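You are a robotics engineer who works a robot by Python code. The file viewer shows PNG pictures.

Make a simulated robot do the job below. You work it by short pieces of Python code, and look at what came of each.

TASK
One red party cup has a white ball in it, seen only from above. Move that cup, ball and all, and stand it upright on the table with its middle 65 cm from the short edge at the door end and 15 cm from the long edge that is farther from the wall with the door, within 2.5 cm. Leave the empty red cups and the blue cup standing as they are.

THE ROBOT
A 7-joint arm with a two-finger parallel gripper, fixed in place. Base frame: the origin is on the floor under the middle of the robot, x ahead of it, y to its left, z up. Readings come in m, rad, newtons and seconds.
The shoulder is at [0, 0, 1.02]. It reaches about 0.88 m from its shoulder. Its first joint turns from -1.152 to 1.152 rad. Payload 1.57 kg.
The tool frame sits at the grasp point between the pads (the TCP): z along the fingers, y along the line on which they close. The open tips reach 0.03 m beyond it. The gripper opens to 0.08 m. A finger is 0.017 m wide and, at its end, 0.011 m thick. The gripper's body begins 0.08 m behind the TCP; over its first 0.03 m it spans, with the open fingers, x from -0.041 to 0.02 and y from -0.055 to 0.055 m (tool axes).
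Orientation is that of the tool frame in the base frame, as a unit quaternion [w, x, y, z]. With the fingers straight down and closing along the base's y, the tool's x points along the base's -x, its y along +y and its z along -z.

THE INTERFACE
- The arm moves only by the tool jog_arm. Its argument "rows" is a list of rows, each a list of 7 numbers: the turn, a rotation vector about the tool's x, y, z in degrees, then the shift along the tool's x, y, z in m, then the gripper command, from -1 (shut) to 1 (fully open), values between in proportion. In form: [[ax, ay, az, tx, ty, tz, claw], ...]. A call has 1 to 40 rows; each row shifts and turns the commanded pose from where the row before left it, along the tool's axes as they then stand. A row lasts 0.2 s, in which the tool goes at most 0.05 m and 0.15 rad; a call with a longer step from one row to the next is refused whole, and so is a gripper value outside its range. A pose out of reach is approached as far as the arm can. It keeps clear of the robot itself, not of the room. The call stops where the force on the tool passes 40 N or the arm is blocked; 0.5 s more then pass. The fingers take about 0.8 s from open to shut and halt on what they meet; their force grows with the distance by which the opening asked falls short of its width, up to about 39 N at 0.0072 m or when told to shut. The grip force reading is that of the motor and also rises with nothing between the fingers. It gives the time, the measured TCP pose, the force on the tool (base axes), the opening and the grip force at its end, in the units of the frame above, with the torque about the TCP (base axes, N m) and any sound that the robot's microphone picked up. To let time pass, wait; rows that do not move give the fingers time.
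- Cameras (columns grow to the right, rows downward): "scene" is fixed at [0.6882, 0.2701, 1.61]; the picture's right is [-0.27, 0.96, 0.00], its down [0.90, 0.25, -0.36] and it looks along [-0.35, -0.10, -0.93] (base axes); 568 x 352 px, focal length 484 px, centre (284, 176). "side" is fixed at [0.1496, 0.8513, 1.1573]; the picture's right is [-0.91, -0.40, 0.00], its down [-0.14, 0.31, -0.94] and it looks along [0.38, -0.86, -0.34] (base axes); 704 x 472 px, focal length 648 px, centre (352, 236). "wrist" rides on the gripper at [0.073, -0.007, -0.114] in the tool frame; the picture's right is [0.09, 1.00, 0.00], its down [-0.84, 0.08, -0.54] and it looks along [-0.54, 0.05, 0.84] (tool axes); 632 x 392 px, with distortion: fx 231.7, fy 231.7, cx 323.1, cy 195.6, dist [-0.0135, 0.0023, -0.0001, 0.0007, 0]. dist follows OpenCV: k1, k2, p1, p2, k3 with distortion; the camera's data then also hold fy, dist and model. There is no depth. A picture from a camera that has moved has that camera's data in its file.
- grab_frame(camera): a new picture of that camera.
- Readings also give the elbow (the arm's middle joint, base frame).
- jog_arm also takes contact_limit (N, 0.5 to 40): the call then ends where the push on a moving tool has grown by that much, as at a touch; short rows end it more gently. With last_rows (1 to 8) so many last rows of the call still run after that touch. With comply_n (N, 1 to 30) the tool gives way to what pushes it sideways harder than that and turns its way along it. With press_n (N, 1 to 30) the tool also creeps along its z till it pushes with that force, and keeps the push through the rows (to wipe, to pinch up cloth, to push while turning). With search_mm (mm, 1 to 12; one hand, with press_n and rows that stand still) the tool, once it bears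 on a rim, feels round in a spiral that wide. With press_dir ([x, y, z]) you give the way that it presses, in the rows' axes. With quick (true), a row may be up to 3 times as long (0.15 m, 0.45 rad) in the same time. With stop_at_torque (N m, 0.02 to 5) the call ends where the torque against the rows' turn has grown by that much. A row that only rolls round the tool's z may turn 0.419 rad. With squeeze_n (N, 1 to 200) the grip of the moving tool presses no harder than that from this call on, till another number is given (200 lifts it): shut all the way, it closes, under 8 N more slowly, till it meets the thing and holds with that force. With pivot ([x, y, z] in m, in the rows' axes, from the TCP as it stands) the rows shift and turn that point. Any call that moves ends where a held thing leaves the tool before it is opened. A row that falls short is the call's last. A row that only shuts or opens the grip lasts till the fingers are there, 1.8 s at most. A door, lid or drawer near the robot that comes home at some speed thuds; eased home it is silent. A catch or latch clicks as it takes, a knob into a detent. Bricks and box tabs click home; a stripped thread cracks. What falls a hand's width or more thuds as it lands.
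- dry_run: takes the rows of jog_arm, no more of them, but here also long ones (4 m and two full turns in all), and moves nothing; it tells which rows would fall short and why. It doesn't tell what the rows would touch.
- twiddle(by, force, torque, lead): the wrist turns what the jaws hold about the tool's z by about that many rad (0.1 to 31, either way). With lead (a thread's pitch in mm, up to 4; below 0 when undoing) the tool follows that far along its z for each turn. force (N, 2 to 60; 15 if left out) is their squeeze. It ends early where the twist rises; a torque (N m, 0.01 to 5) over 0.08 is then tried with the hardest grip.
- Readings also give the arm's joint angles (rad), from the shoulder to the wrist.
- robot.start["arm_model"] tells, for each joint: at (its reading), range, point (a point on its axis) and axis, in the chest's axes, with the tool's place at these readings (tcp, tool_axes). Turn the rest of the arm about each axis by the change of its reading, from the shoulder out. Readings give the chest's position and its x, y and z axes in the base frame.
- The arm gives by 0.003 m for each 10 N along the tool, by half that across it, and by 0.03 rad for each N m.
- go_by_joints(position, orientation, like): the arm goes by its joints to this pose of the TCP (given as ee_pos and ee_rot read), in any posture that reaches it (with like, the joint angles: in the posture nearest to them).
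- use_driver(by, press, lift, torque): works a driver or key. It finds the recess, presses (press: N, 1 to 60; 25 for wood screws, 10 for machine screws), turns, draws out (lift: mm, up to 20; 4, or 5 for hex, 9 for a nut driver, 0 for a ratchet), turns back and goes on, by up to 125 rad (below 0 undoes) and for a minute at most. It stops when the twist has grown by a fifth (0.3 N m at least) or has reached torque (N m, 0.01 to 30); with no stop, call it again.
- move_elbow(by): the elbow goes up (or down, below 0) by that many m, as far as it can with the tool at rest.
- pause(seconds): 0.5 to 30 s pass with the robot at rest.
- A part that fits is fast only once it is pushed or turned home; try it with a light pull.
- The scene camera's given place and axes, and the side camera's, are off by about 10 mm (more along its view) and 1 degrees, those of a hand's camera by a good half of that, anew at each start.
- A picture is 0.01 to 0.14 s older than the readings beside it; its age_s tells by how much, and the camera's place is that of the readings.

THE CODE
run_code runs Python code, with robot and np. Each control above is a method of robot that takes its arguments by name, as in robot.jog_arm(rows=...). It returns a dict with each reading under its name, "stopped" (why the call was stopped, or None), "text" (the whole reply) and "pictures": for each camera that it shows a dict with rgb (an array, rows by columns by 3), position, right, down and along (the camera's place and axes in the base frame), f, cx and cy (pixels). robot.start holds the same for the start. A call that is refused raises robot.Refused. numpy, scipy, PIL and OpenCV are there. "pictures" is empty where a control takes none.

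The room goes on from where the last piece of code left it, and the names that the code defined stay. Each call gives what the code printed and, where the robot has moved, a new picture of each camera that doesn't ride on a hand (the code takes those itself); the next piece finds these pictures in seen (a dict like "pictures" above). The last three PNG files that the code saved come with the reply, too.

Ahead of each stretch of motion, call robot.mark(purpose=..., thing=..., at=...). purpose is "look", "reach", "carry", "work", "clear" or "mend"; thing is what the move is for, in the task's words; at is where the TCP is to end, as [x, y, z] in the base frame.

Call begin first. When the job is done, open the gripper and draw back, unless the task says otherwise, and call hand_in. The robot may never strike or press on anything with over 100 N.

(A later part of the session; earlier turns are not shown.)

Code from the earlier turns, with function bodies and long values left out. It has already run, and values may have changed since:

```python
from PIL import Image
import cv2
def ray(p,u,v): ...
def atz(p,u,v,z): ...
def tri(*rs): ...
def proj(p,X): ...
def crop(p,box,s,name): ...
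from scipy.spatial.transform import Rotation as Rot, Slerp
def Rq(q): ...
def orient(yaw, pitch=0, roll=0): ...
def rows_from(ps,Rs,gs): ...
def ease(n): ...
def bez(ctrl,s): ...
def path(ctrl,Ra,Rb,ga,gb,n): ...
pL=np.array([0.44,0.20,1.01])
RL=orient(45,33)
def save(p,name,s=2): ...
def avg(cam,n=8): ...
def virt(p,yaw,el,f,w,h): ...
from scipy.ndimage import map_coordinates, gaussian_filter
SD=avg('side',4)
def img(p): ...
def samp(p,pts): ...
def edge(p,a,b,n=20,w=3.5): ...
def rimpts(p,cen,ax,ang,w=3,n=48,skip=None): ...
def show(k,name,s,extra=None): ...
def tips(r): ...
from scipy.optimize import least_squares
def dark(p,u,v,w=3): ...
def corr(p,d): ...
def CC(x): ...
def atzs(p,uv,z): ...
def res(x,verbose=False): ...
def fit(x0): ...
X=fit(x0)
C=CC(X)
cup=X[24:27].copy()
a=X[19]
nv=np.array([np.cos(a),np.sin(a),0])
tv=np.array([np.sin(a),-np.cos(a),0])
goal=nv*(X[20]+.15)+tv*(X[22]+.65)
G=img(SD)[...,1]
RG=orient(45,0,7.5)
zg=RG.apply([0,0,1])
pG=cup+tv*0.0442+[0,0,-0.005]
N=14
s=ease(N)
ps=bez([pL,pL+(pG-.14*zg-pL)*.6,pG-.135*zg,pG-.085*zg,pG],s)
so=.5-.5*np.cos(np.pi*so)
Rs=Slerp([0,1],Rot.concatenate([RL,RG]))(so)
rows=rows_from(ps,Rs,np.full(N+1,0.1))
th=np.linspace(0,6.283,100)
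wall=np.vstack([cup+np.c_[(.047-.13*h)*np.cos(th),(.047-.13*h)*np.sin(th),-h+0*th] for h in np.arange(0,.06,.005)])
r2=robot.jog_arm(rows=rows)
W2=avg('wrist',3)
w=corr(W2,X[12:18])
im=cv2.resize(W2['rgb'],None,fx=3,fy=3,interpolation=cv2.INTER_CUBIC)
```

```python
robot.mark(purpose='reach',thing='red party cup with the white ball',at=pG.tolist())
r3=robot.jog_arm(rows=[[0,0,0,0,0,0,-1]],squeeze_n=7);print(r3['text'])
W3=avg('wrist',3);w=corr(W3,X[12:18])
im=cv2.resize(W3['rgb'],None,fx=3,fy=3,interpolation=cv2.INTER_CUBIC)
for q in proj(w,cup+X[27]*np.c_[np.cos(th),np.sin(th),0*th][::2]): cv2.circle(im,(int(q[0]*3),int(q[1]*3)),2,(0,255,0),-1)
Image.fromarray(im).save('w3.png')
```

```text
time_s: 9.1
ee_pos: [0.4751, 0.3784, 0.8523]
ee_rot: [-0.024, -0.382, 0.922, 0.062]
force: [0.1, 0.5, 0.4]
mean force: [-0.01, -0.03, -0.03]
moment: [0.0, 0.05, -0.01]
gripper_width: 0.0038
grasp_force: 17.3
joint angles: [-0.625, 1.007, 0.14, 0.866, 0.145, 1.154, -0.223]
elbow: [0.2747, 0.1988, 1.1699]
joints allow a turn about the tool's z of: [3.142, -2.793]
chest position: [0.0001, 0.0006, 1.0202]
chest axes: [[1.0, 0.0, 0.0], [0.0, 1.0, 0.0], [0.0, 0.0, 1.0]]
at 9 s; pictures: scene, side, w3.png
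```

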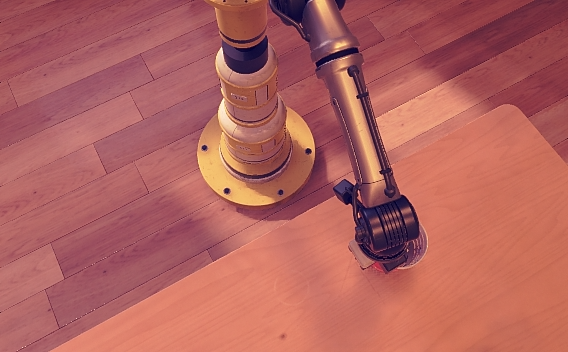

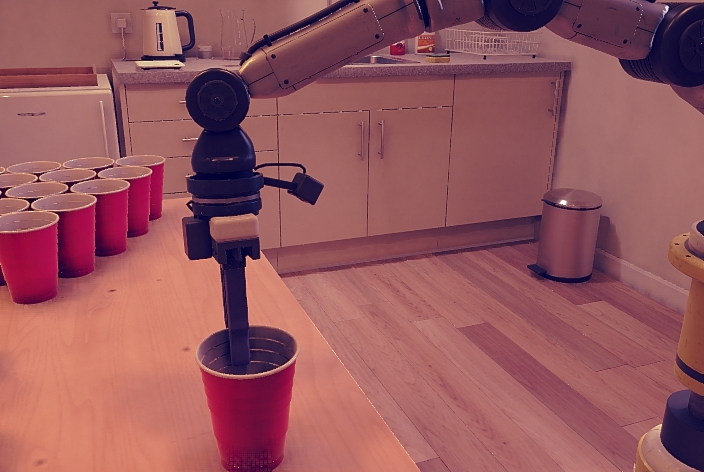

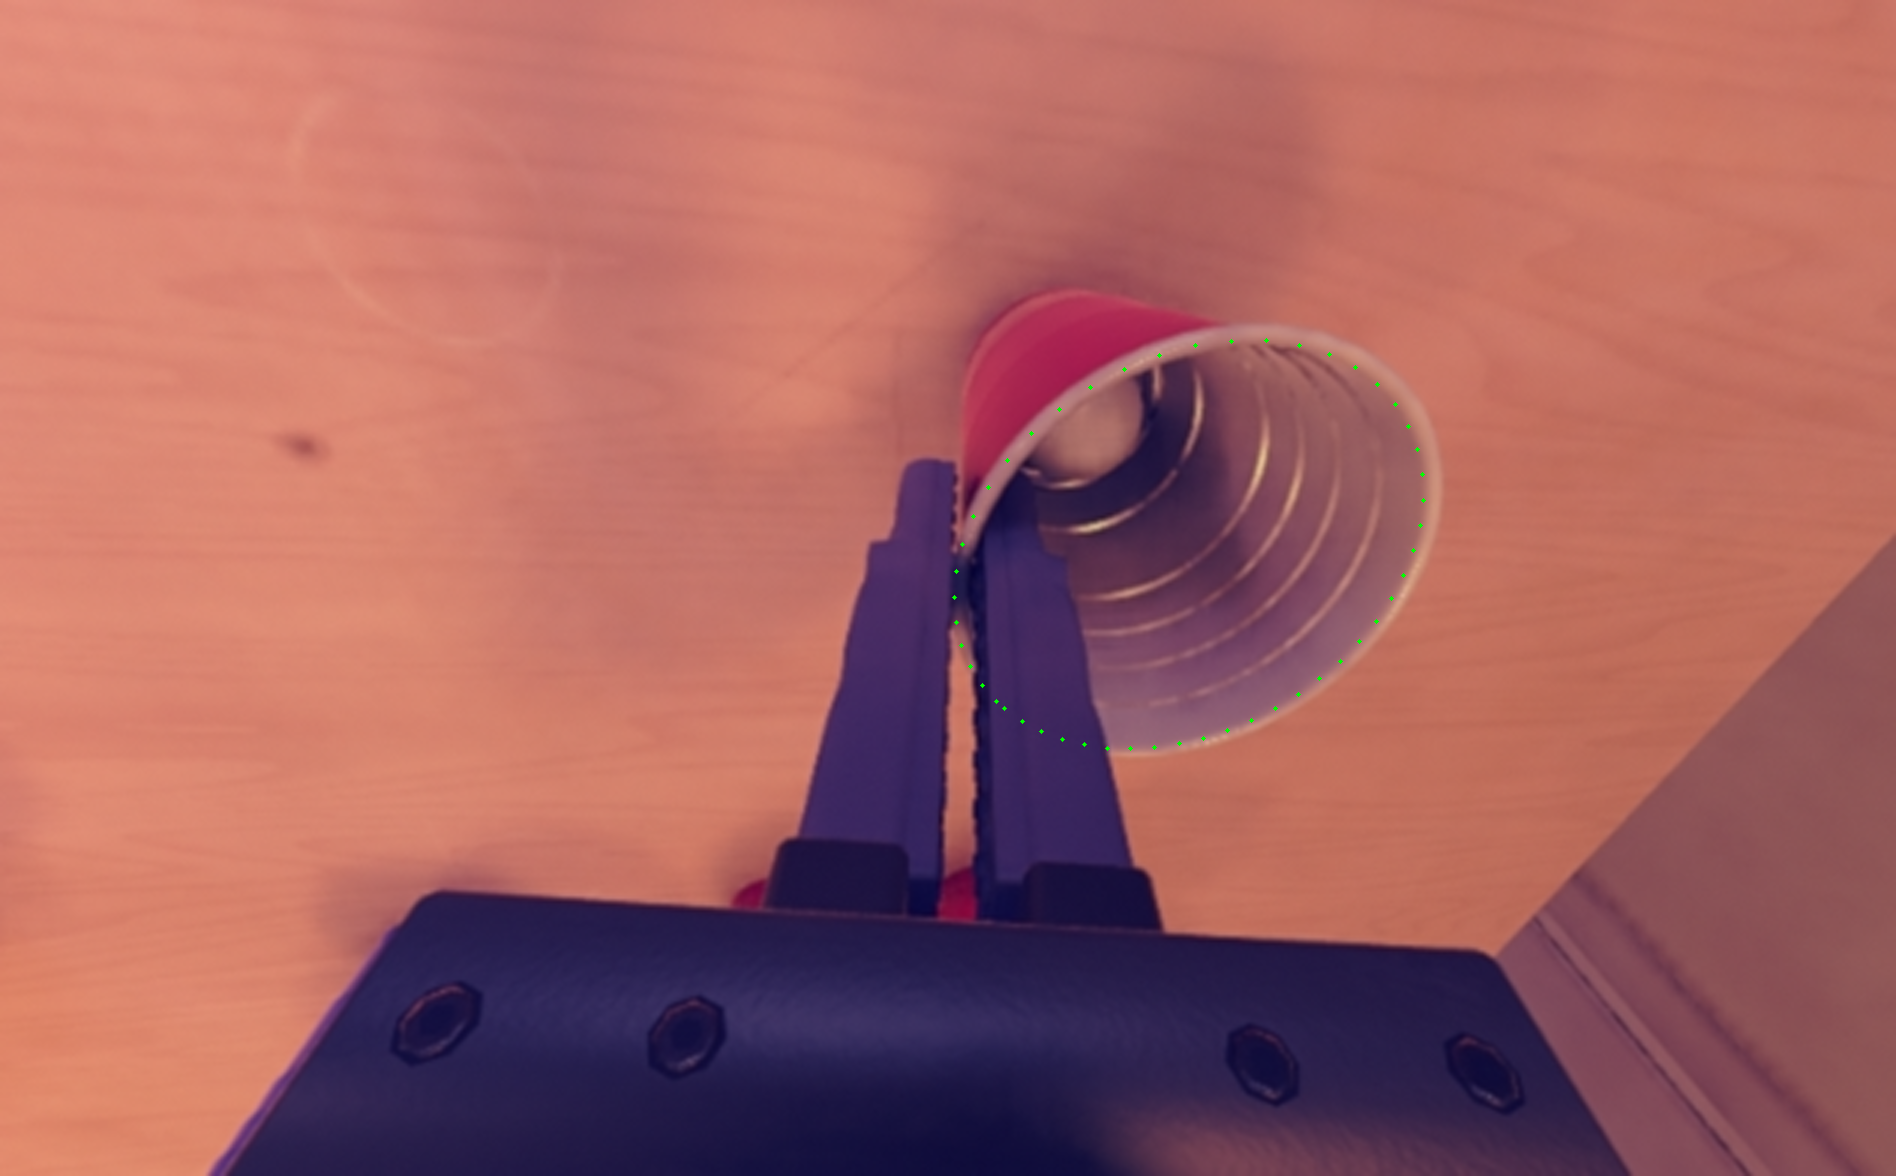

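```python
dl=np.r_[(goal-cup)[:2],0];pP=pG+dl;up=np.array([0,0,1.])
pH=pP+.012*up
rows=path([pG,pG+.06*up,pG+.06*up+.1*dl,pP+.06*up-.1*dl,pP+.06*up,pH],RG,RG,-1,-1,16)
d=robot.dry_run(rows=rows)['text'];print(d)
if 'every row is in reach' in d:
    robot.mark(purpose='carry',thing='red party cup with the white ball',at=pP.tolist())
    r4=robot.jog_arm(rows=rows);print(r4['text'],pH)
    W4=avg('wrist',3);w=corr(W4,X[12:18])
    c4=cup+np.array(r4['ee_pos'])-r3['ee_pos']
    im=cv2.resize(W4['rgb'],None,fx=3,fy=3,interpolation=cv2.INTER_CUBIC)
    for q in proj(w,c4+X[27]*np.c_[np.cos(th),np.sin(th),0*th][::2]): cv2.circle(im,(int(q[0]*3),int(q[1]*3)),2,(0,255,0),-1)
    Image.fromarray(im).save('w4.png')
```

```text
max step 0.03936970684334701 0.0
would fall short: row 9, 10, 11, 12 (row 9: the arm is stretched; short by 0.009 m and 0.0 rad; no clear posture reaches the last pose from here; it does with the tool turned by [0.367, -0.367, -0.07] rad about the base axes)
at 9 s; pictures: scene, side
```

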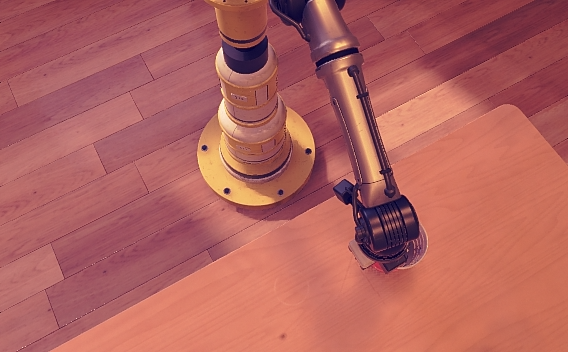

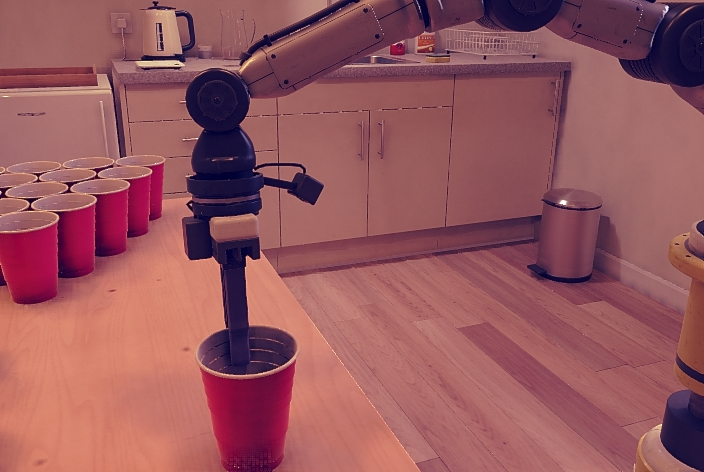

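```python
def carry(dy,n=18):
    s=ease(n);c1=cup+dl
    cs=bez([cup,cup+.06*up,cup+.06*up+.1*dl,c1+.06*up-.1*dl,c1+.06*up,c1+.012*up],s)
    so=np.clip((np.arange(n+1)-2)/(n-4),0,1);so=.5-.5*np.cos(np.pi*so)
    Z=Rot.from_euler('z',(dy*so)[:,None],degrees=True)
    ps=cs+Z.apply(pG-cup);Rs=Z*RG
    return ps,Rs,rows_from(ps,Rs,-np.ones(n+1))
for dy in (-45,-55,-65):
    ps,Rs,rows=carry(dy);A=np.array(rows)
    wr=ps+Rs.apply([0,0,-.221])-[0,0,1.02]
    extra=[[0,0,0,*Rs[-1].inv().apply([0,0,-.014]),-1],[0,0,0,0,0,-.05,0],[0,0,0,0,0,-.04,0]]
    print(dy,np.linalg.norm(wr,axis=1)[[0,-1]],np.linalg.norm(wr,axis=1).max().round(3),np.linalg.norm(A[:,3:6],axis=1).max().round(3),np.radians(np.linalg.norm(A[:,:3],axis=1).max()).round(3),robot.dry_run(rows=rows+extra)['text'])
```

```text
-45 [0.6132 0.6423] 0.645 0.034 0.087 every row is in reach
-55 [0.6132 0.6304] 0.634 0.033 0.107 every row is in reach
-65 [0.6132 0.6196] 0.624 0.033 0.126 every row is in reach
at 9 s; pictures: scene, side
```

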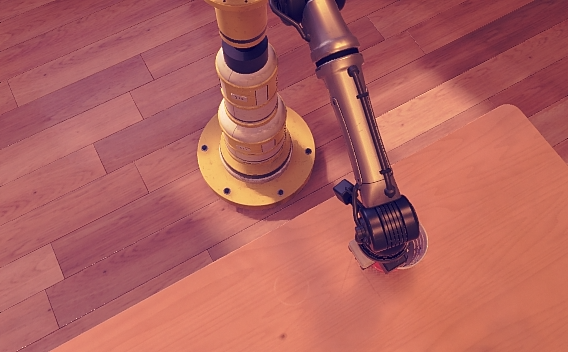

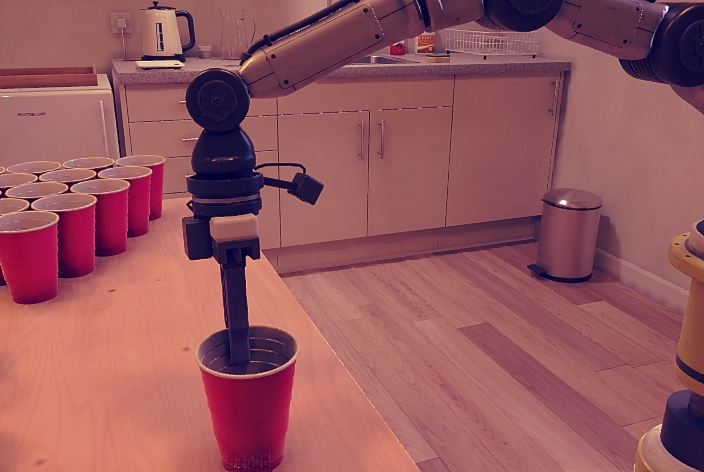

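```python
ps,Rs,rows=carry(-60);pH=ps[-1];RP=Rs[-1];pP=pH-.012*up
d=robot.dry_run(rows=rows)['text'];print(d)
if 'every row is in reach' in d:
    robot.mark(purpose='carry',thing='red party cup with the white ball',at=pP.tolist())
    r4=robot.jog_arm(rows=rows);print(r4['text'],pH,(Rq(r4['ee_rot'])*RP.inv()).as_rotvec(degrees=True))
    W4=avg('wrist',3);w=corr(W4,X[12:18])
    cT=Rq(r3['ee_rot']).inv().apply(cup-r3['ee_pos'])
    c4=np.array(r4['ee_pos'])+Rq(r4['ee_rot']).apply(cT);print(c4,c4@tv-X[22],c4@nv-X[20])
    im=cv2.resize(W4['rgb'],None,fx=3,fy=3,interpolation=cv2.INTER_CUBIC)
    for q in proj(w,c4+X[27]*np.c_[np.cos(th),np.sin(th),0*th][::2]): cv2.circle(im,(int(q[0]*3),int(q[1]*3)),2,(0,255,0),-1)
    Image.fromarray(im).save('w4.png')
```

```text
every row is in reach
time_s: 11.3
ee_pos: [0.5465, 0.2815, 0.9055]
ee_rot: [-0.008, -0.118, 0.991, 0.066]
force: [0.3, -0.2, -0.9]
moment: [-0.01, 0.01, -0.04]
gripper_width: 0.0
grasp_force: 27.2
joint angles: [-0.429, 0.951, 0.101, 0.853, 0.138, 1.213, 0.147]
elbow: [0.2939, 0.1345, 1.1953]
joints allow a turn about the tool's z of: [2.793, -3.142]
chest position: [0.0001, 0.0006, 1.0202]
chest axes: [[1.0, 0.0, 0.0], [0.0, 1.0, 0.0], [0.0, 0.0, 1.0]]
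stopped in row 10: the held thing left the tool; the commanded pose is now the measured one [0.6035 0.2051 0.8628] [ 0.1239  0.0147 28.5817]
[0.536  0.3245 0.909 ] 0.5400187206715483 0.14862409236777063
at 11 s; pictures: scene, side, w4.png
```

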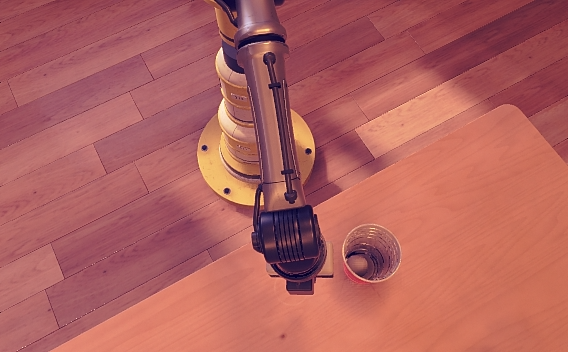

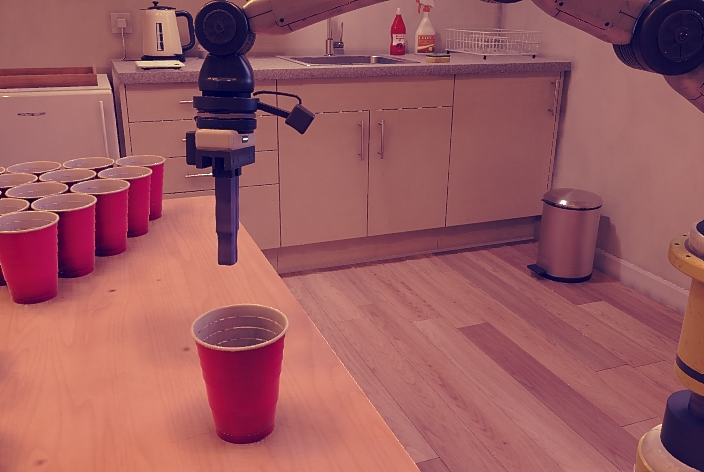

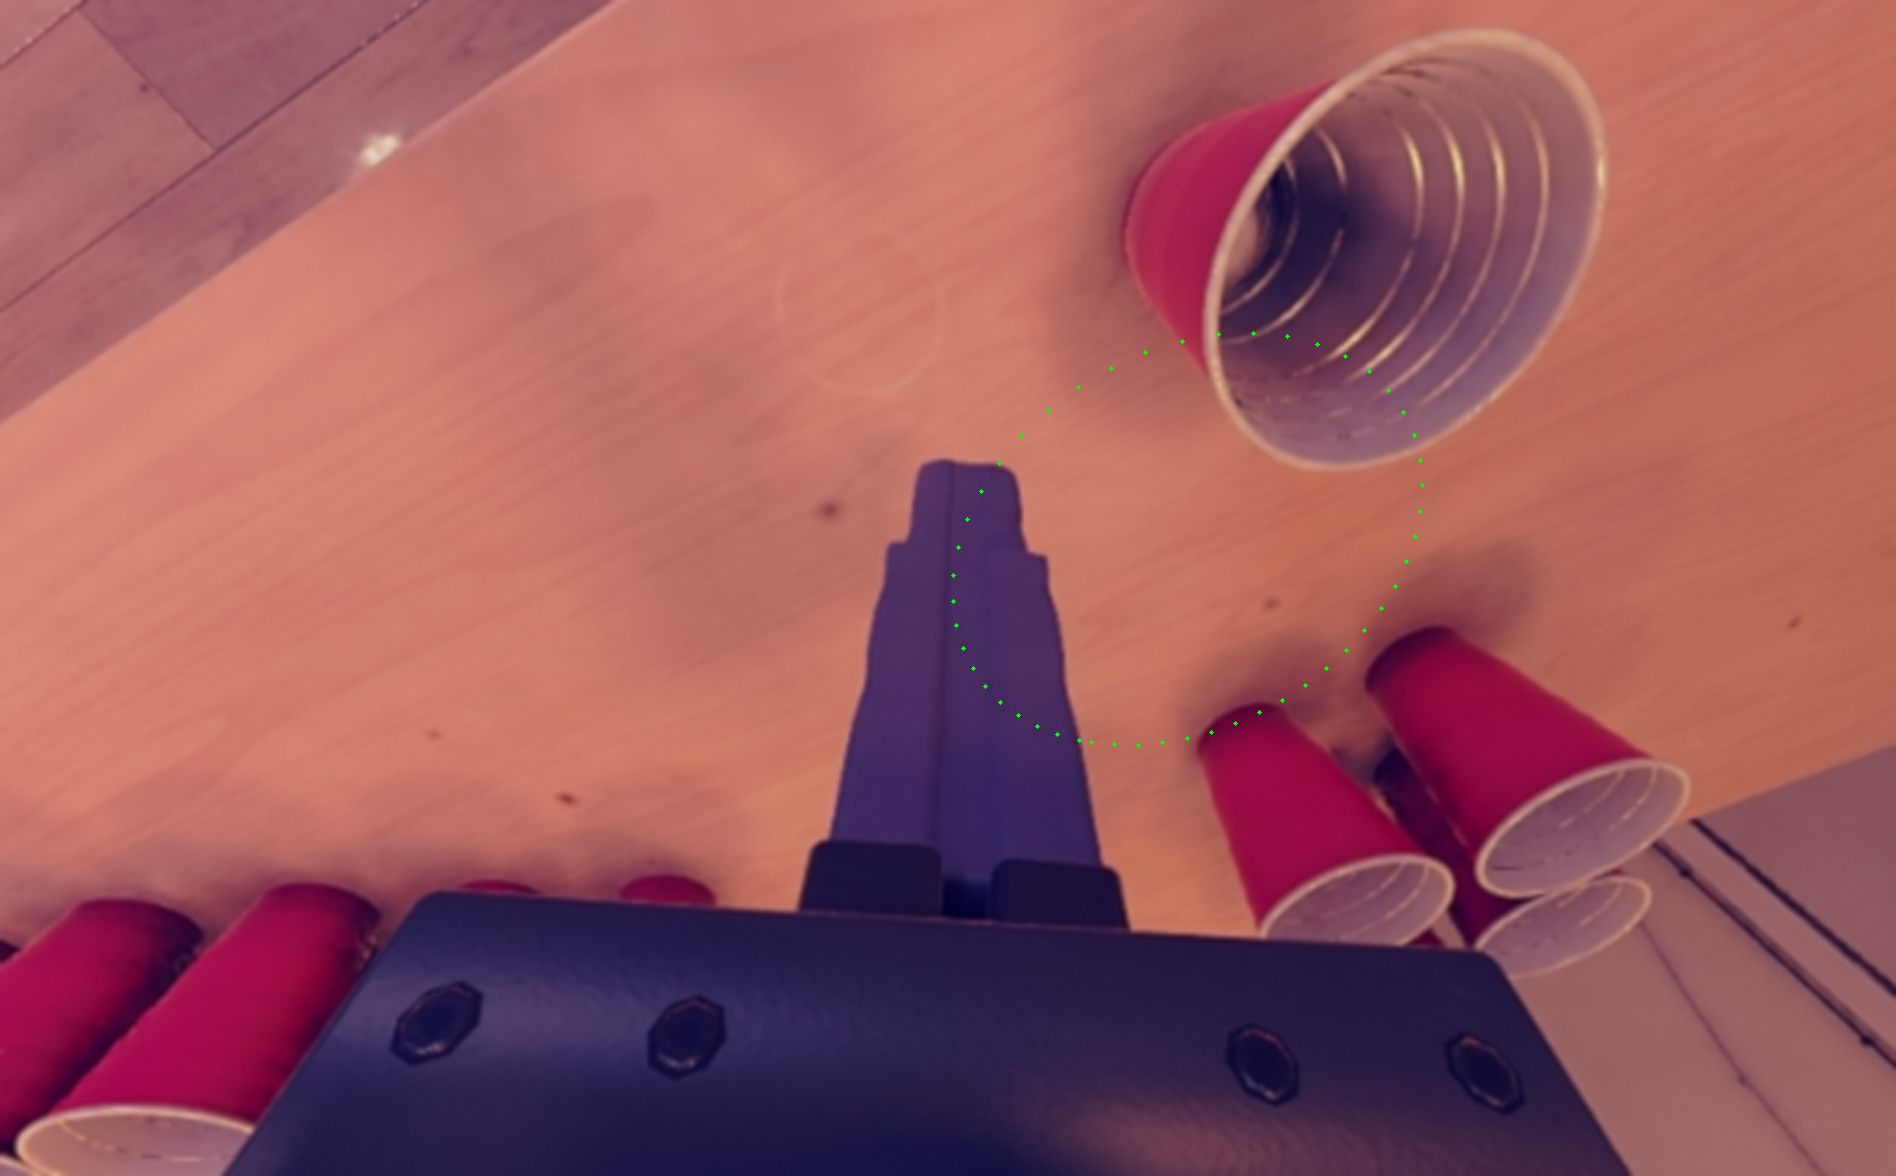

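```python
SC4=avg('scene',3);SD4=avg('side',3)
def fitrim(obs,x0,tilt=False):
    def f(x):
        nn=np.array([x[4],x[5],1.]) if tilt else up;out=[]
        for p,uv in obs:
            for q in uv:
                o,d=ray(p,*q);k=((x[:3]-o)@nn)/(d@nn);out.append((np.linalg.norm(o+k*d-x[:3])-x[3])*1000)
        return np.array(out)
    S=least_squares(f,np.r_[x0,.046,0,0] if tilt else np.r_[x0,.046],loss='soft_l1',x_scale=.01);return S.x,S.fun.std()
def ell(pts): return cv2.fitEllipse(np.array(pts,np.float32))
o_sc=(corr(SC4,X[:6]),rimpts(SC4,(372,253),(59,55),40))
o_sd=(corr(SD4,X[6:12]),rimpts(SD4,(240,327),(95,44),-5))
o_w=(corr(W4,X[12:18]),rimpts(W4,*ell(np.array([(1480,35),(1600,160),(1550,330),(1340,465),(1210,320),(1280,150),(1370,70),(1450,432)])/3)))
print(fitrim([o_sc,o_sd],cup+[.03,-.03,0]));print(fitrim([o_sc,o_sd,o_w],cup+[.03,-.03,0],True))
x,e=fitrim([o_sc,o_sd,o_w],cup+[.03,-.03,0]);print(x,e);cup2=x[:3]
crop(W3,(280,140,370,240),10,'g3.png')
```

```text
((372.2568359375, 252.993896484375), (55.52348327636719, 59.77998352050781), 129.14051818847656)
((239.71987915039062, 326.4197082519531), (43.767234802246094, 95.5613784790039), 85.2572250366211)
((468.9988708496094, 83.52750396728516), (108.8166732788086, 161.26319885253906), 37.20106506347656)
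(array([0.4754, 0.3718, 0.8558, 0.046 ]), np.float64(0.3613160797279887))
(array([ 0.475 ,  0.3724,  0.8562,  0.046 , -0.0017,  0.0016]), np.float64(0.5270826651501818))
[0.4751 0.3724 0.8562 0.0461] 0.5343379559690128
at 11 s; pictures: g3.png
```

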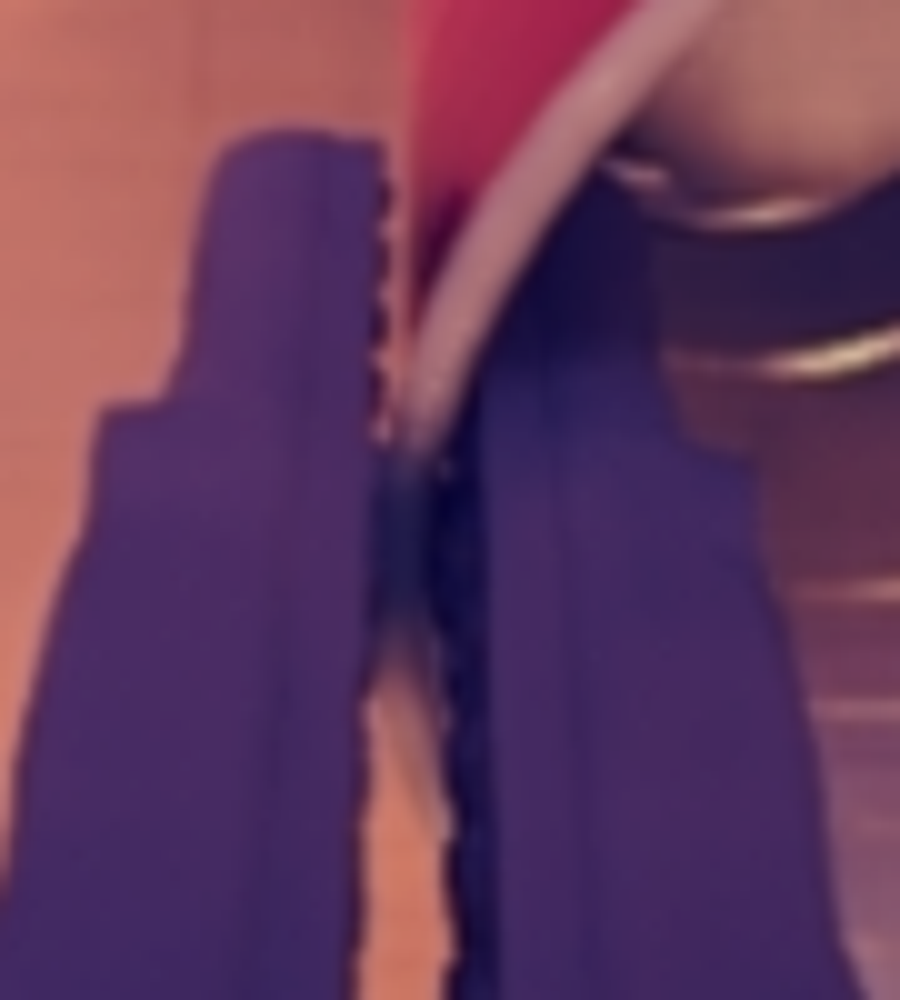

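```python
yaw=-10
RG2=orient(yaw,0,7.5);zg=RG2.apply([0,0,1]);e=np.array([np.sin(np.radians(yaw)),-np.cos(np.radians(yaw)),0])
pG2=cup2+e*0.0435+[0,0,-0.011]
pa=np.array(r4['ee_pos']);Ra=Rq(r4['ee_rot'])
N=13;s=ease(N)
ps=bez([pa,pa+(pG2-.08*zg-pa)*.6,pG2-.08*zg,pG2-.06*zg,pG2],s)
so=np.clip(np.arange(N+1)/(N-6),0,1);so=.5-.5*np.cos(np.pi*so)
Rs=Slerp([0,1],Rot.concatenate([Ra,RG2]))(so)
rows=rows_from(ps,Rs,np.full(N+1,0.1))
wall2=wall-cup+cup2;m=1
for p,R,row in zip(ps[1:],Rs[1:],rows):
    T=p+R.apply([[0,-.028,.03],[0,.028,.03]]);dd=np.linalg.norm(T[:,None]-wall2,axis=2).min(1);m=min(m,dd.min())
    print(p,round(T[:,2].min()-cup[2],3),dd,round(np.linalg.norm(row[3:6]),3),round(np.linalg.norm(row[:3]),1))
d=robot.dry_run(rows=rows)['text'];print(d,m)
if 'every row is in reach' in d and m>.019:
    robot.mark(purpose='mend',thing='red party cup with the white ball',at=pG2.tolist())
    r5=robot.jog_arm(rows=rows,squeeze_n=200);print(r5['text'],pG2)
    W5=avg('wrist',2)
    def over(W,c,name):
        w=corr(W,X[12:18]);im=cv2.resize(W['rgb'],None,fx=2,fy=2,interpolation=cv2.INTER_CUBIC)
        for q in proj(w,c+X[27]*np.c_[np.cos(th),np.sin(th),0*th][::2]): cv2.circle(im,(int(q[0]*2),int(q[1]*2)),1,(0,255,0),-1)
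        Image.fromarray(im).save(name)
    over(W5,cup2,'w5.png')
```

```text
[0.5437 0.2828 0.9062] 0.017 [0.0893 0.045 ] 0.003 1.2
[0.5357 0.2865 0.908 ] 0.019 [0.082  0.0402] 0.009 3.3
[0.5238 0.2921 0.9107] 0.021 [0.0718 0.0348] 0.013 4.7
[0.5097 0.2988 0.9134] 0.024 [0.0611 0.032 ] 0.016 5.2
[0.4957 0.3056 0.9148] 0.026 [0.0519 0.0328] 0.016 4.7
[0.4838 0.3117 0.9136] 0.024 [0.0444 0.0345] 0.013 3.3
[0.4752 0.3168 0.9084] 0.019 [0.0373 0.0341] 0.011 1.2
[0.4701 0.3207 0.899 ] 0.01 [0.0303 0.0313] 0.011 0.0
[0.4678 0.3236 0.886 ] -0.003 [0.0264 0.0296] 0.014 0.0
[0.4671 0.326  0.8715] -0.018 [0.0261 0.03  ] 0.015 0.0
[0.4672 0.3278 0.8581] -0.031 [0.026  0.0301] 0.014 0.0
[0.4674 0.3291 0.8486] -0.041 [0.0261 0.0302] 0.01 0.0
[0.4675 0.3295 0.8452] -0.044 [0.026  0.0301] 0.003 0.0
every row is in reach 0.0259746748854933
time_s: 14.1
ee_pos: [0.4675, 0.3286, 0.8453]
ee_rot: [0.007, 0.085, 0.994, 0.064]
force: [0.2, -0.4, 0.0]
moment: [0.03, -0.04, -0.01]
gripper_width: 0.0444
grasp_force: 0.0
joint angles: [-0.576, 0.764, 0.29, 1.171, 0.126, 0.827, 0.668]
elbow: [0.2551, 0.1636, 1.2207]
joints allow a turn about the tool's z of: [2.269, -3.665]
chest position: [0.0001, 0.0006, 1.0202]
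chest axes: [[1.0, 0.0, 0.0], [0.0, 1.0, 0.0], [0.0, 0.0, 1.0]] [0.4675 0.3295 0.8452]
at 14 s; pictures: scene, side, w5.png
```

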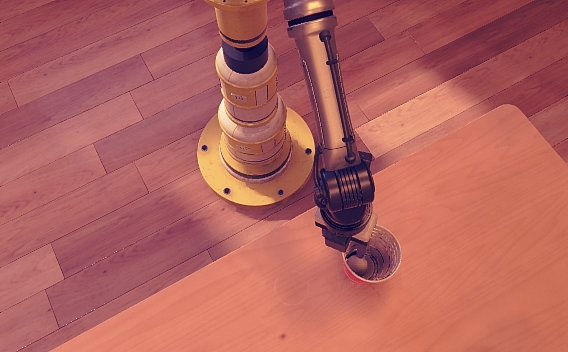

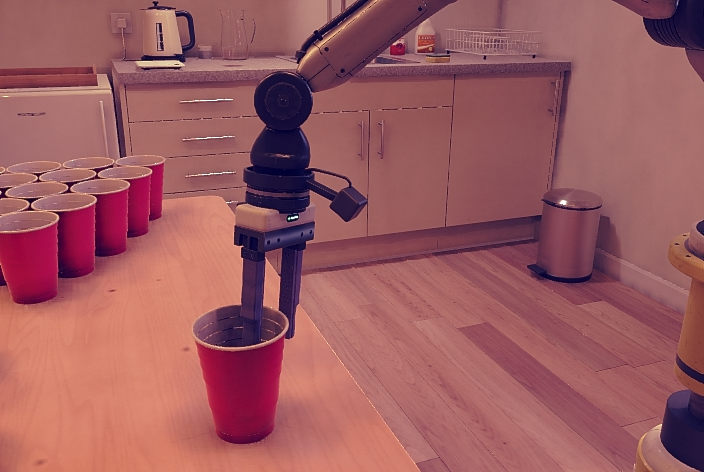

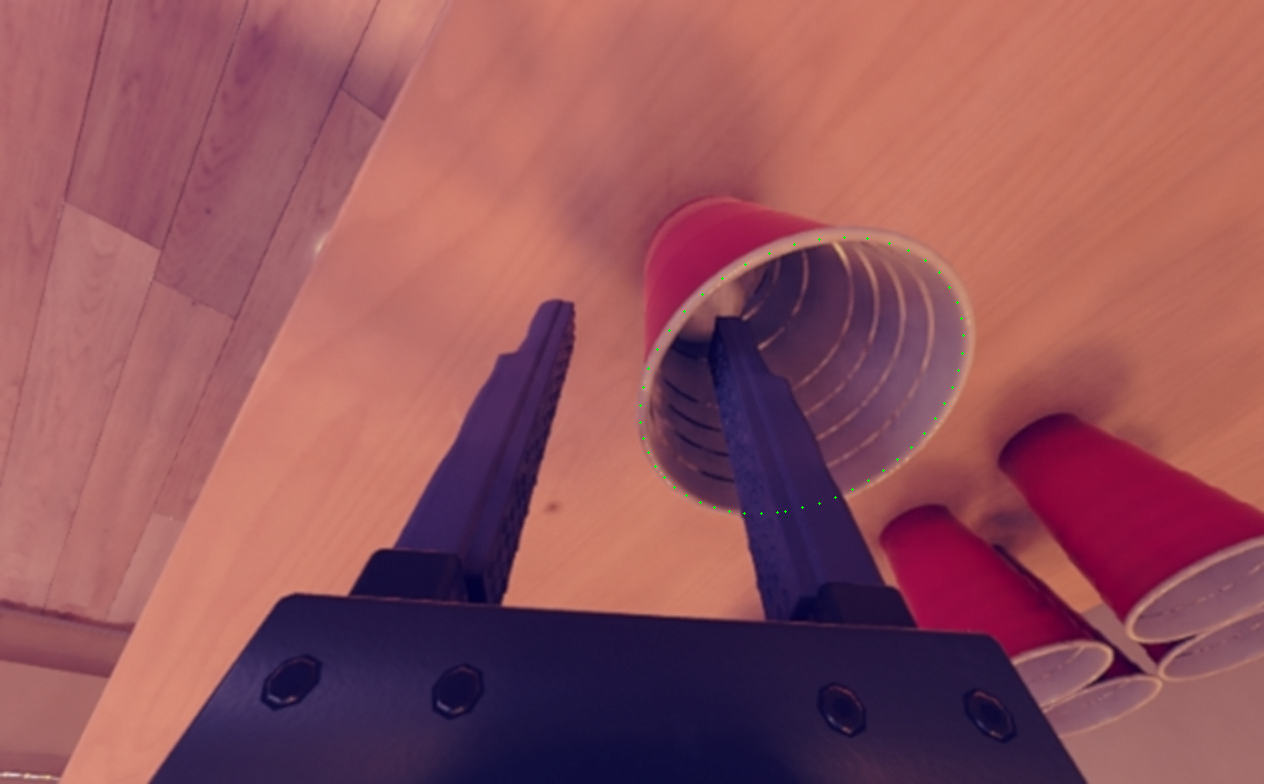

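```python
robot.mark(purpose='mend',thing='red party cup with the white ball',at=pG2.tolist())
r6=robot.jog_arm(rows=[[0,0,0,0,0,0,-1]],squeeze_n=200);print(r6['text'])
W6=avg('wrist',2);over(W6,cup2,'w6.png')
print(robot.grab_frame(camera='wrist')['text'])
```

```text
time_s: 14.9
ee_pos: [0.4675, 0.3288, 0.8457]
ee_rot: [0.007, 0.085, 0.994, 0.065]
force: [-0.3, 0.3, 1.7]
mean force: [-0.22, 0.18, 0.2]
moment: [0.05, -0.03, 0.01]
gripper_width: 0.0037
grasp_force: 39.1
joint angles: [-0.576, 0.764, 0.29, 1.171, 0.127, 0.827, 0.667]
elbow: [0.2551, 0.1636, 1.2207]
joints allow a turn about the tool's z of: [2.269, -3.665]
chest position: [0.0001, 0.0006, 1.0202]
chest axes: [[1.0, 0.0, 0.0], [0.0, 1.0, 0.0], [0.0, 0.0, 1.0]]
taken
at 15 s; pictures: scene, side, w6.png
```

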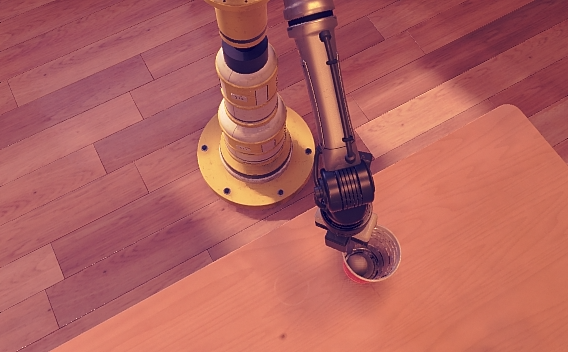

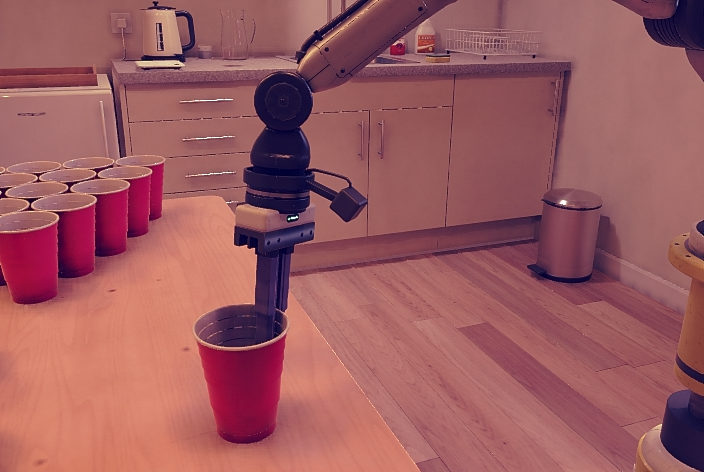

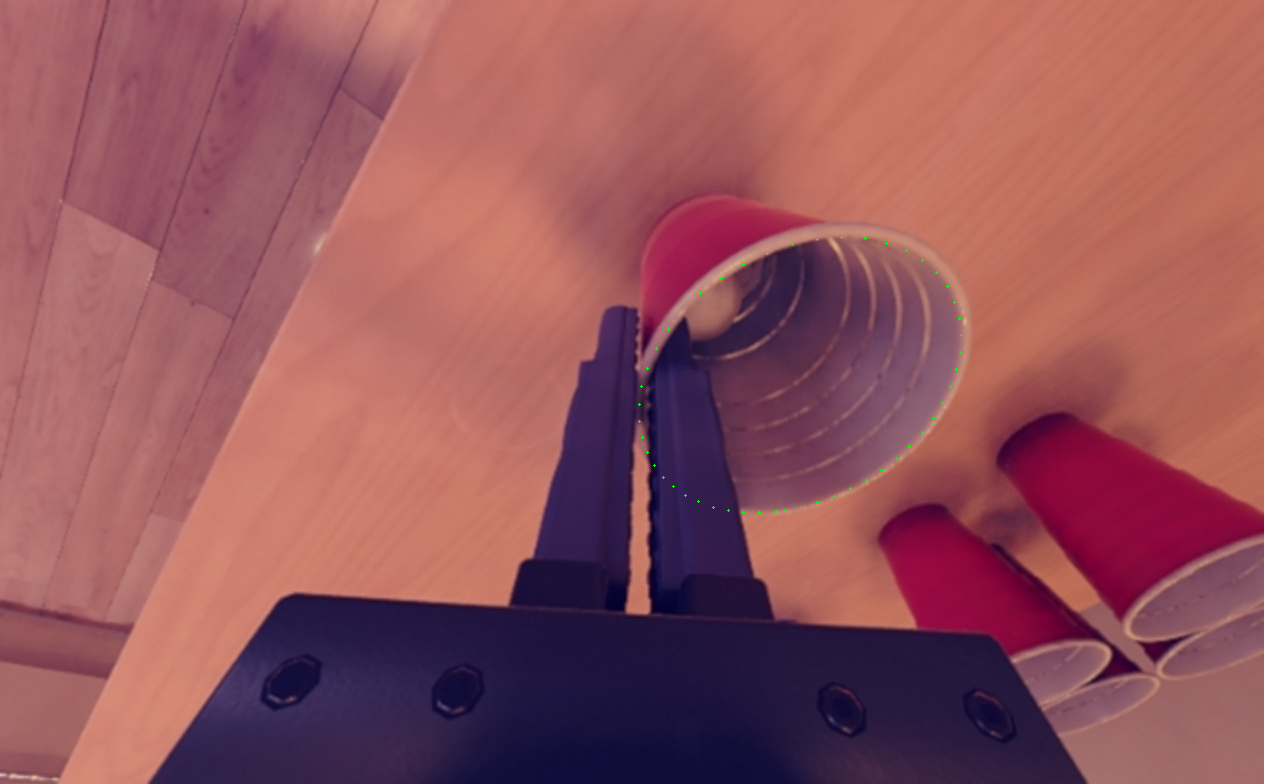

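```python
n=14;s=ease(n);dl=np.r_[(goal-cup2)[:2],0];c1=cup2+dl;h=.032
cs=bez([cup2,cup2+h*up,cup2+h*up+.15*dl,c1+h*up-.15*dl,c1+h*up,c1+.007*up],s)
Z=Rot.from_euler('z',(-5*s)[:,None],degrees=True);ps=cs+Z.apply(pG2-cup2);Rs=Z*RG2
rows=rows_from(ps,Rs,-np.ones(n+1));pH=ps[-1];RP=Rs[-1];pP=pH-.007*up
d=robot.dry_run(rows=rows)['text'];print(d)
if 'every row is in reach' in d:
    robot.mark(purpose='carry',thing='red party cup with the white ball',at=pP.tolist())
    r7=robot.jog_arm(rows=rows);print(r7['text'],pH,(Rq(r7['ee_rot'])*RP.inv()).as_rotvec(degrees=True))
    W7=avg('wrist',2)
    cT=Rq(r6['ee_rot']).inv().apply(cup2-r6['ee_pos'])
    c7=np.array(r7['ee_pos'])+Rq(r7['ee_rot']).apply(cT);print(c7,c7@tv-X[22],c7@nv-X[20]);over(W7,c7,'w7.png')
```

```text
every row is in reach
time_s: 18.1
ee_pos: [0.604, 0.2043, 0.8527]
ee_rot: [0.008, 0.133, 0.989, 0.063]
force: [-0.1, -0.4, -0.6]
moment: [0.02, -0.02, 0.01]
gripper_width: 0.0037
grasp_force: 38.5
joint angles: [-0.288, 1.059, 0.117, 0.785, 0.122, 1.117, 0.506]
elbow: [0.3289, 0.0975, 1.1531]
joints allow a turn about the tool's z of: [2.443, -3.491]
chest position: [0.0001, 0.0006, 1.0202]
chest axes: [[1.0, 0.0, 0.0], [0.0, 1.0, 0.0], [0.0, 0.0, 1.0]] [0.6036 0.2058 0.8522] [-0.1959  0.1085 -0.3148]
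[0.6158 0.247  0.8631] 0.65125724047338 0.1500562011173454
at 18 s; pictures: scene, side, w7.png
```

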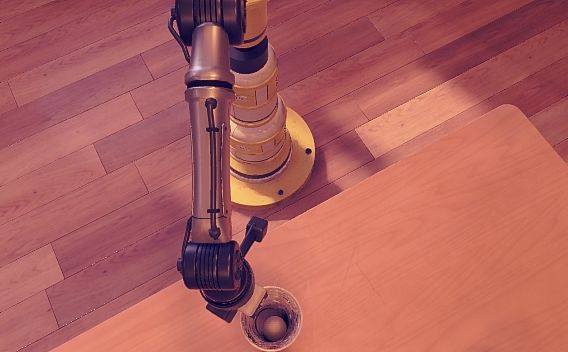

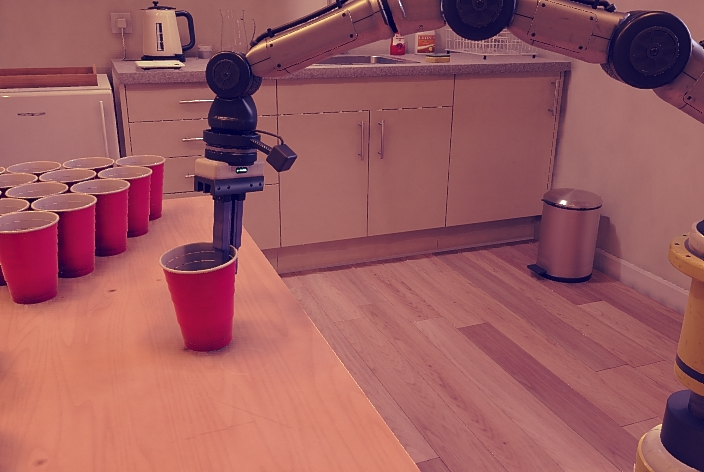

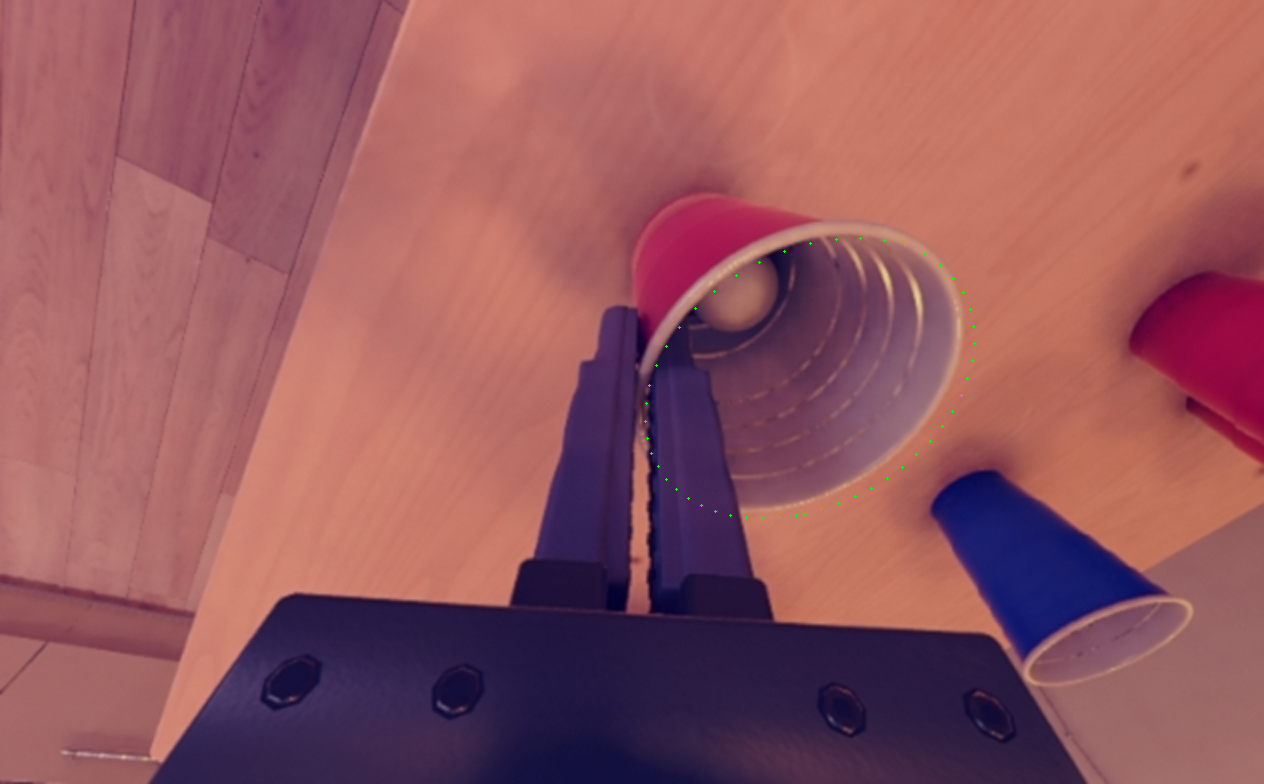

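```python
robot.mark(purpose='carry',thing='red party cup with the white ball',at=pP.tolist())
rows=[[0,0,0,*map(float,RP.inv().apply([0,0,-d])),-1] for d in (.003,.002,.0015,.001)]
r8=robot.jog_arm(rows=rows,contact_limit=2.5);print(r8['text'])
SD8=avg('side',2);crop(SD8,(140,220,260,370),6,'s8.png')
```

```text
time_s: 19.4
ee_pos: [0.605, 0.2051, 0.8482]
ee_rot: [0.009, 0.132, 0.989, 0.064]
force: [-0.1, -0.2, -0.2]
moment: [0.0, -0.03, 0.02]
gripper_width: 0.0037
grasp_force: 38.9
joint angles: [-0.288, 1.063, 0.119, 0.784, 0.126, 1.11, 0.501]
elbow: [0.3301, 0.0983, 1.1543]
joints allow a turn about the tool's z of: [2.443, -3.491]
chest position: [0.0001, 0.0006, 1.0202]
chest axes: [[1.0, 0.0, 0.0], [0.0, 1.0, 0.0], [0.0, 0.0, 1.0]]
stopped in row 4: the force on the tool changed by as much as was asked; the commanded pose now lies on the row's line, as far along as the tool got
at 19 s; pictures: scene, side, s8.png
```

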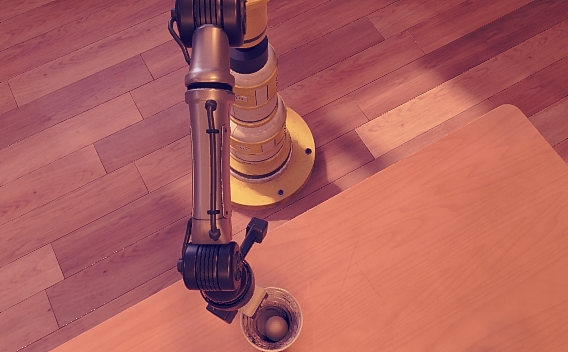

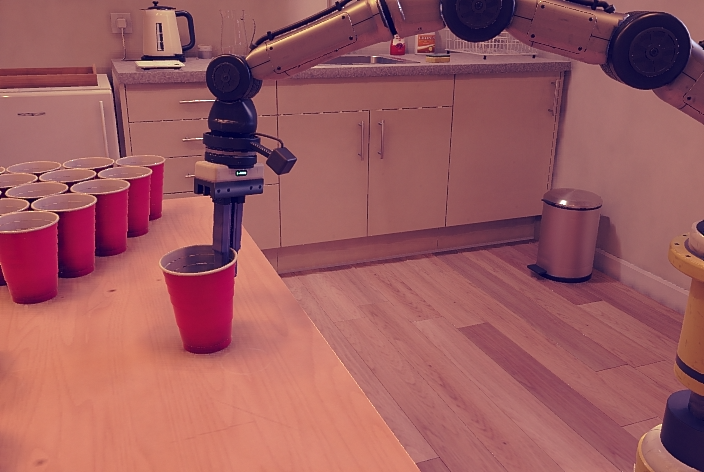

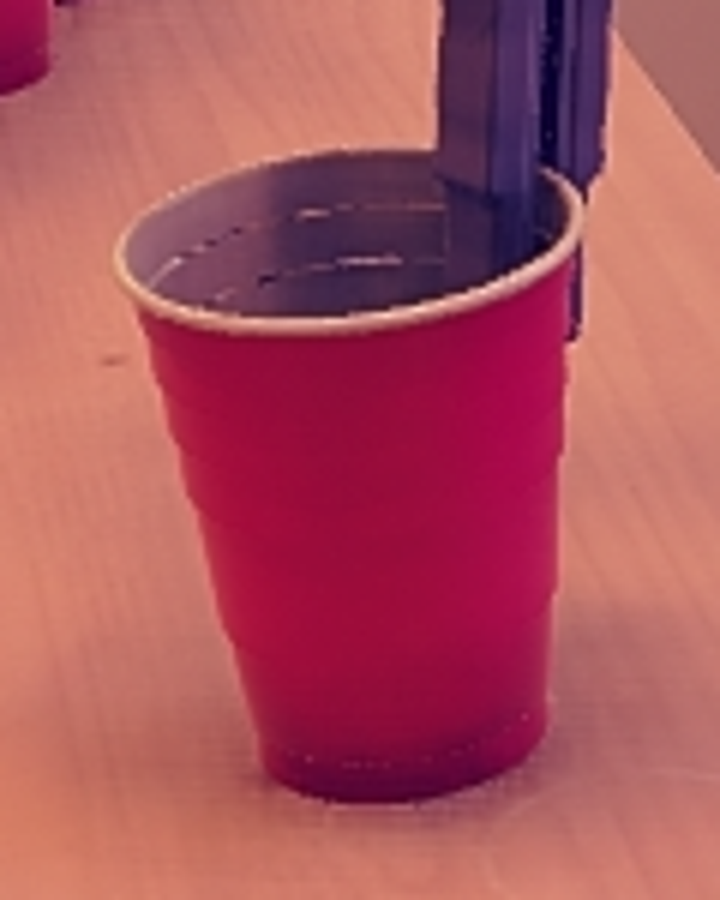

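```python
pa=np.array(r8['ee_pos']);zg=RP.apply([0,0,1]);pE=np.array([0.50,0.09,1.0])
rows=[[0,0,0,0,0,0,0.1]]+path([pa,pa-.08*zg,pa-.15*zg,pE],RP,RP,0.1,0.1,12)
for i,g in zip(range(-5,0),(.3,.55,.8,1,1)): rows[i][6]=g
print(RP.inv().apply(bez([pa,pa-.08*zg,pa-.15*zg,pE],ease(12))-pa))
d=robot.dry_run(rows=rows)['text'];print(d)
if 'every row is in reach' in d:
    robot.mark(purpose='clear',thing='red party cup with the white ball',at=pE.tolist())
    r9=robot.jog_arm(rows=rows);print(r9['text'])
    W9=avg('wrist',2);save(W9,'w9.png')
```

```text
max step 0.02983649213505917 0.0
[[ 0.      0.      0.    ]
 [ 0.     -0.     -0.0041]
 [ 0.     -0.     -0.0159]
 [ 0.0002 -0.0004 -0.0344]
 [ 0.0011 -0.0018 -0.0575]
 [ 0.0036 -0.006  -0.0827]
 [ 0.009  -0.0147 -0.1073]
 [ 0.0179 -0.0293 -0.1288]
 [ 0.0302 -0.0495 -0.1456]
 [ 0.0445 -0.073  -0.1572]
 [ 0.0582 -0.0953 -0.1642]
 [ 0.068  -0.1115 -0.1676]
 [ 0.0716 -0.1174 -0.1686]]
every row is in reach
time_s: 22.6
ee_pos: [0.4973, 0.0923, 0.9985]
ee_rot: [0.009, 0.132, 0.989, 0.068]
force: [-0.3, 0.1, -0.8]
moment: [0.01, 0.0, 0.01]
gripper_width: 0.0799
grasp_force: 0.0
joint angles: [-0.127, 0.447, 0.227, 1.326, 0.141, 1.089, 0.332]
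elbow: [0.2163, 0.0265, 1.3121]
joints allow a turn about the tool's z of: [2.618, -3.316]
chest position: [0.0001, 0.0006, 1.0202]
chest axes: [[1.0, 0.0, 0.0], [0.0, 1.0, 0.0], [0.0, 0.0, 1.0]]
at 23 s; pictures: scene, side, w9.png
```

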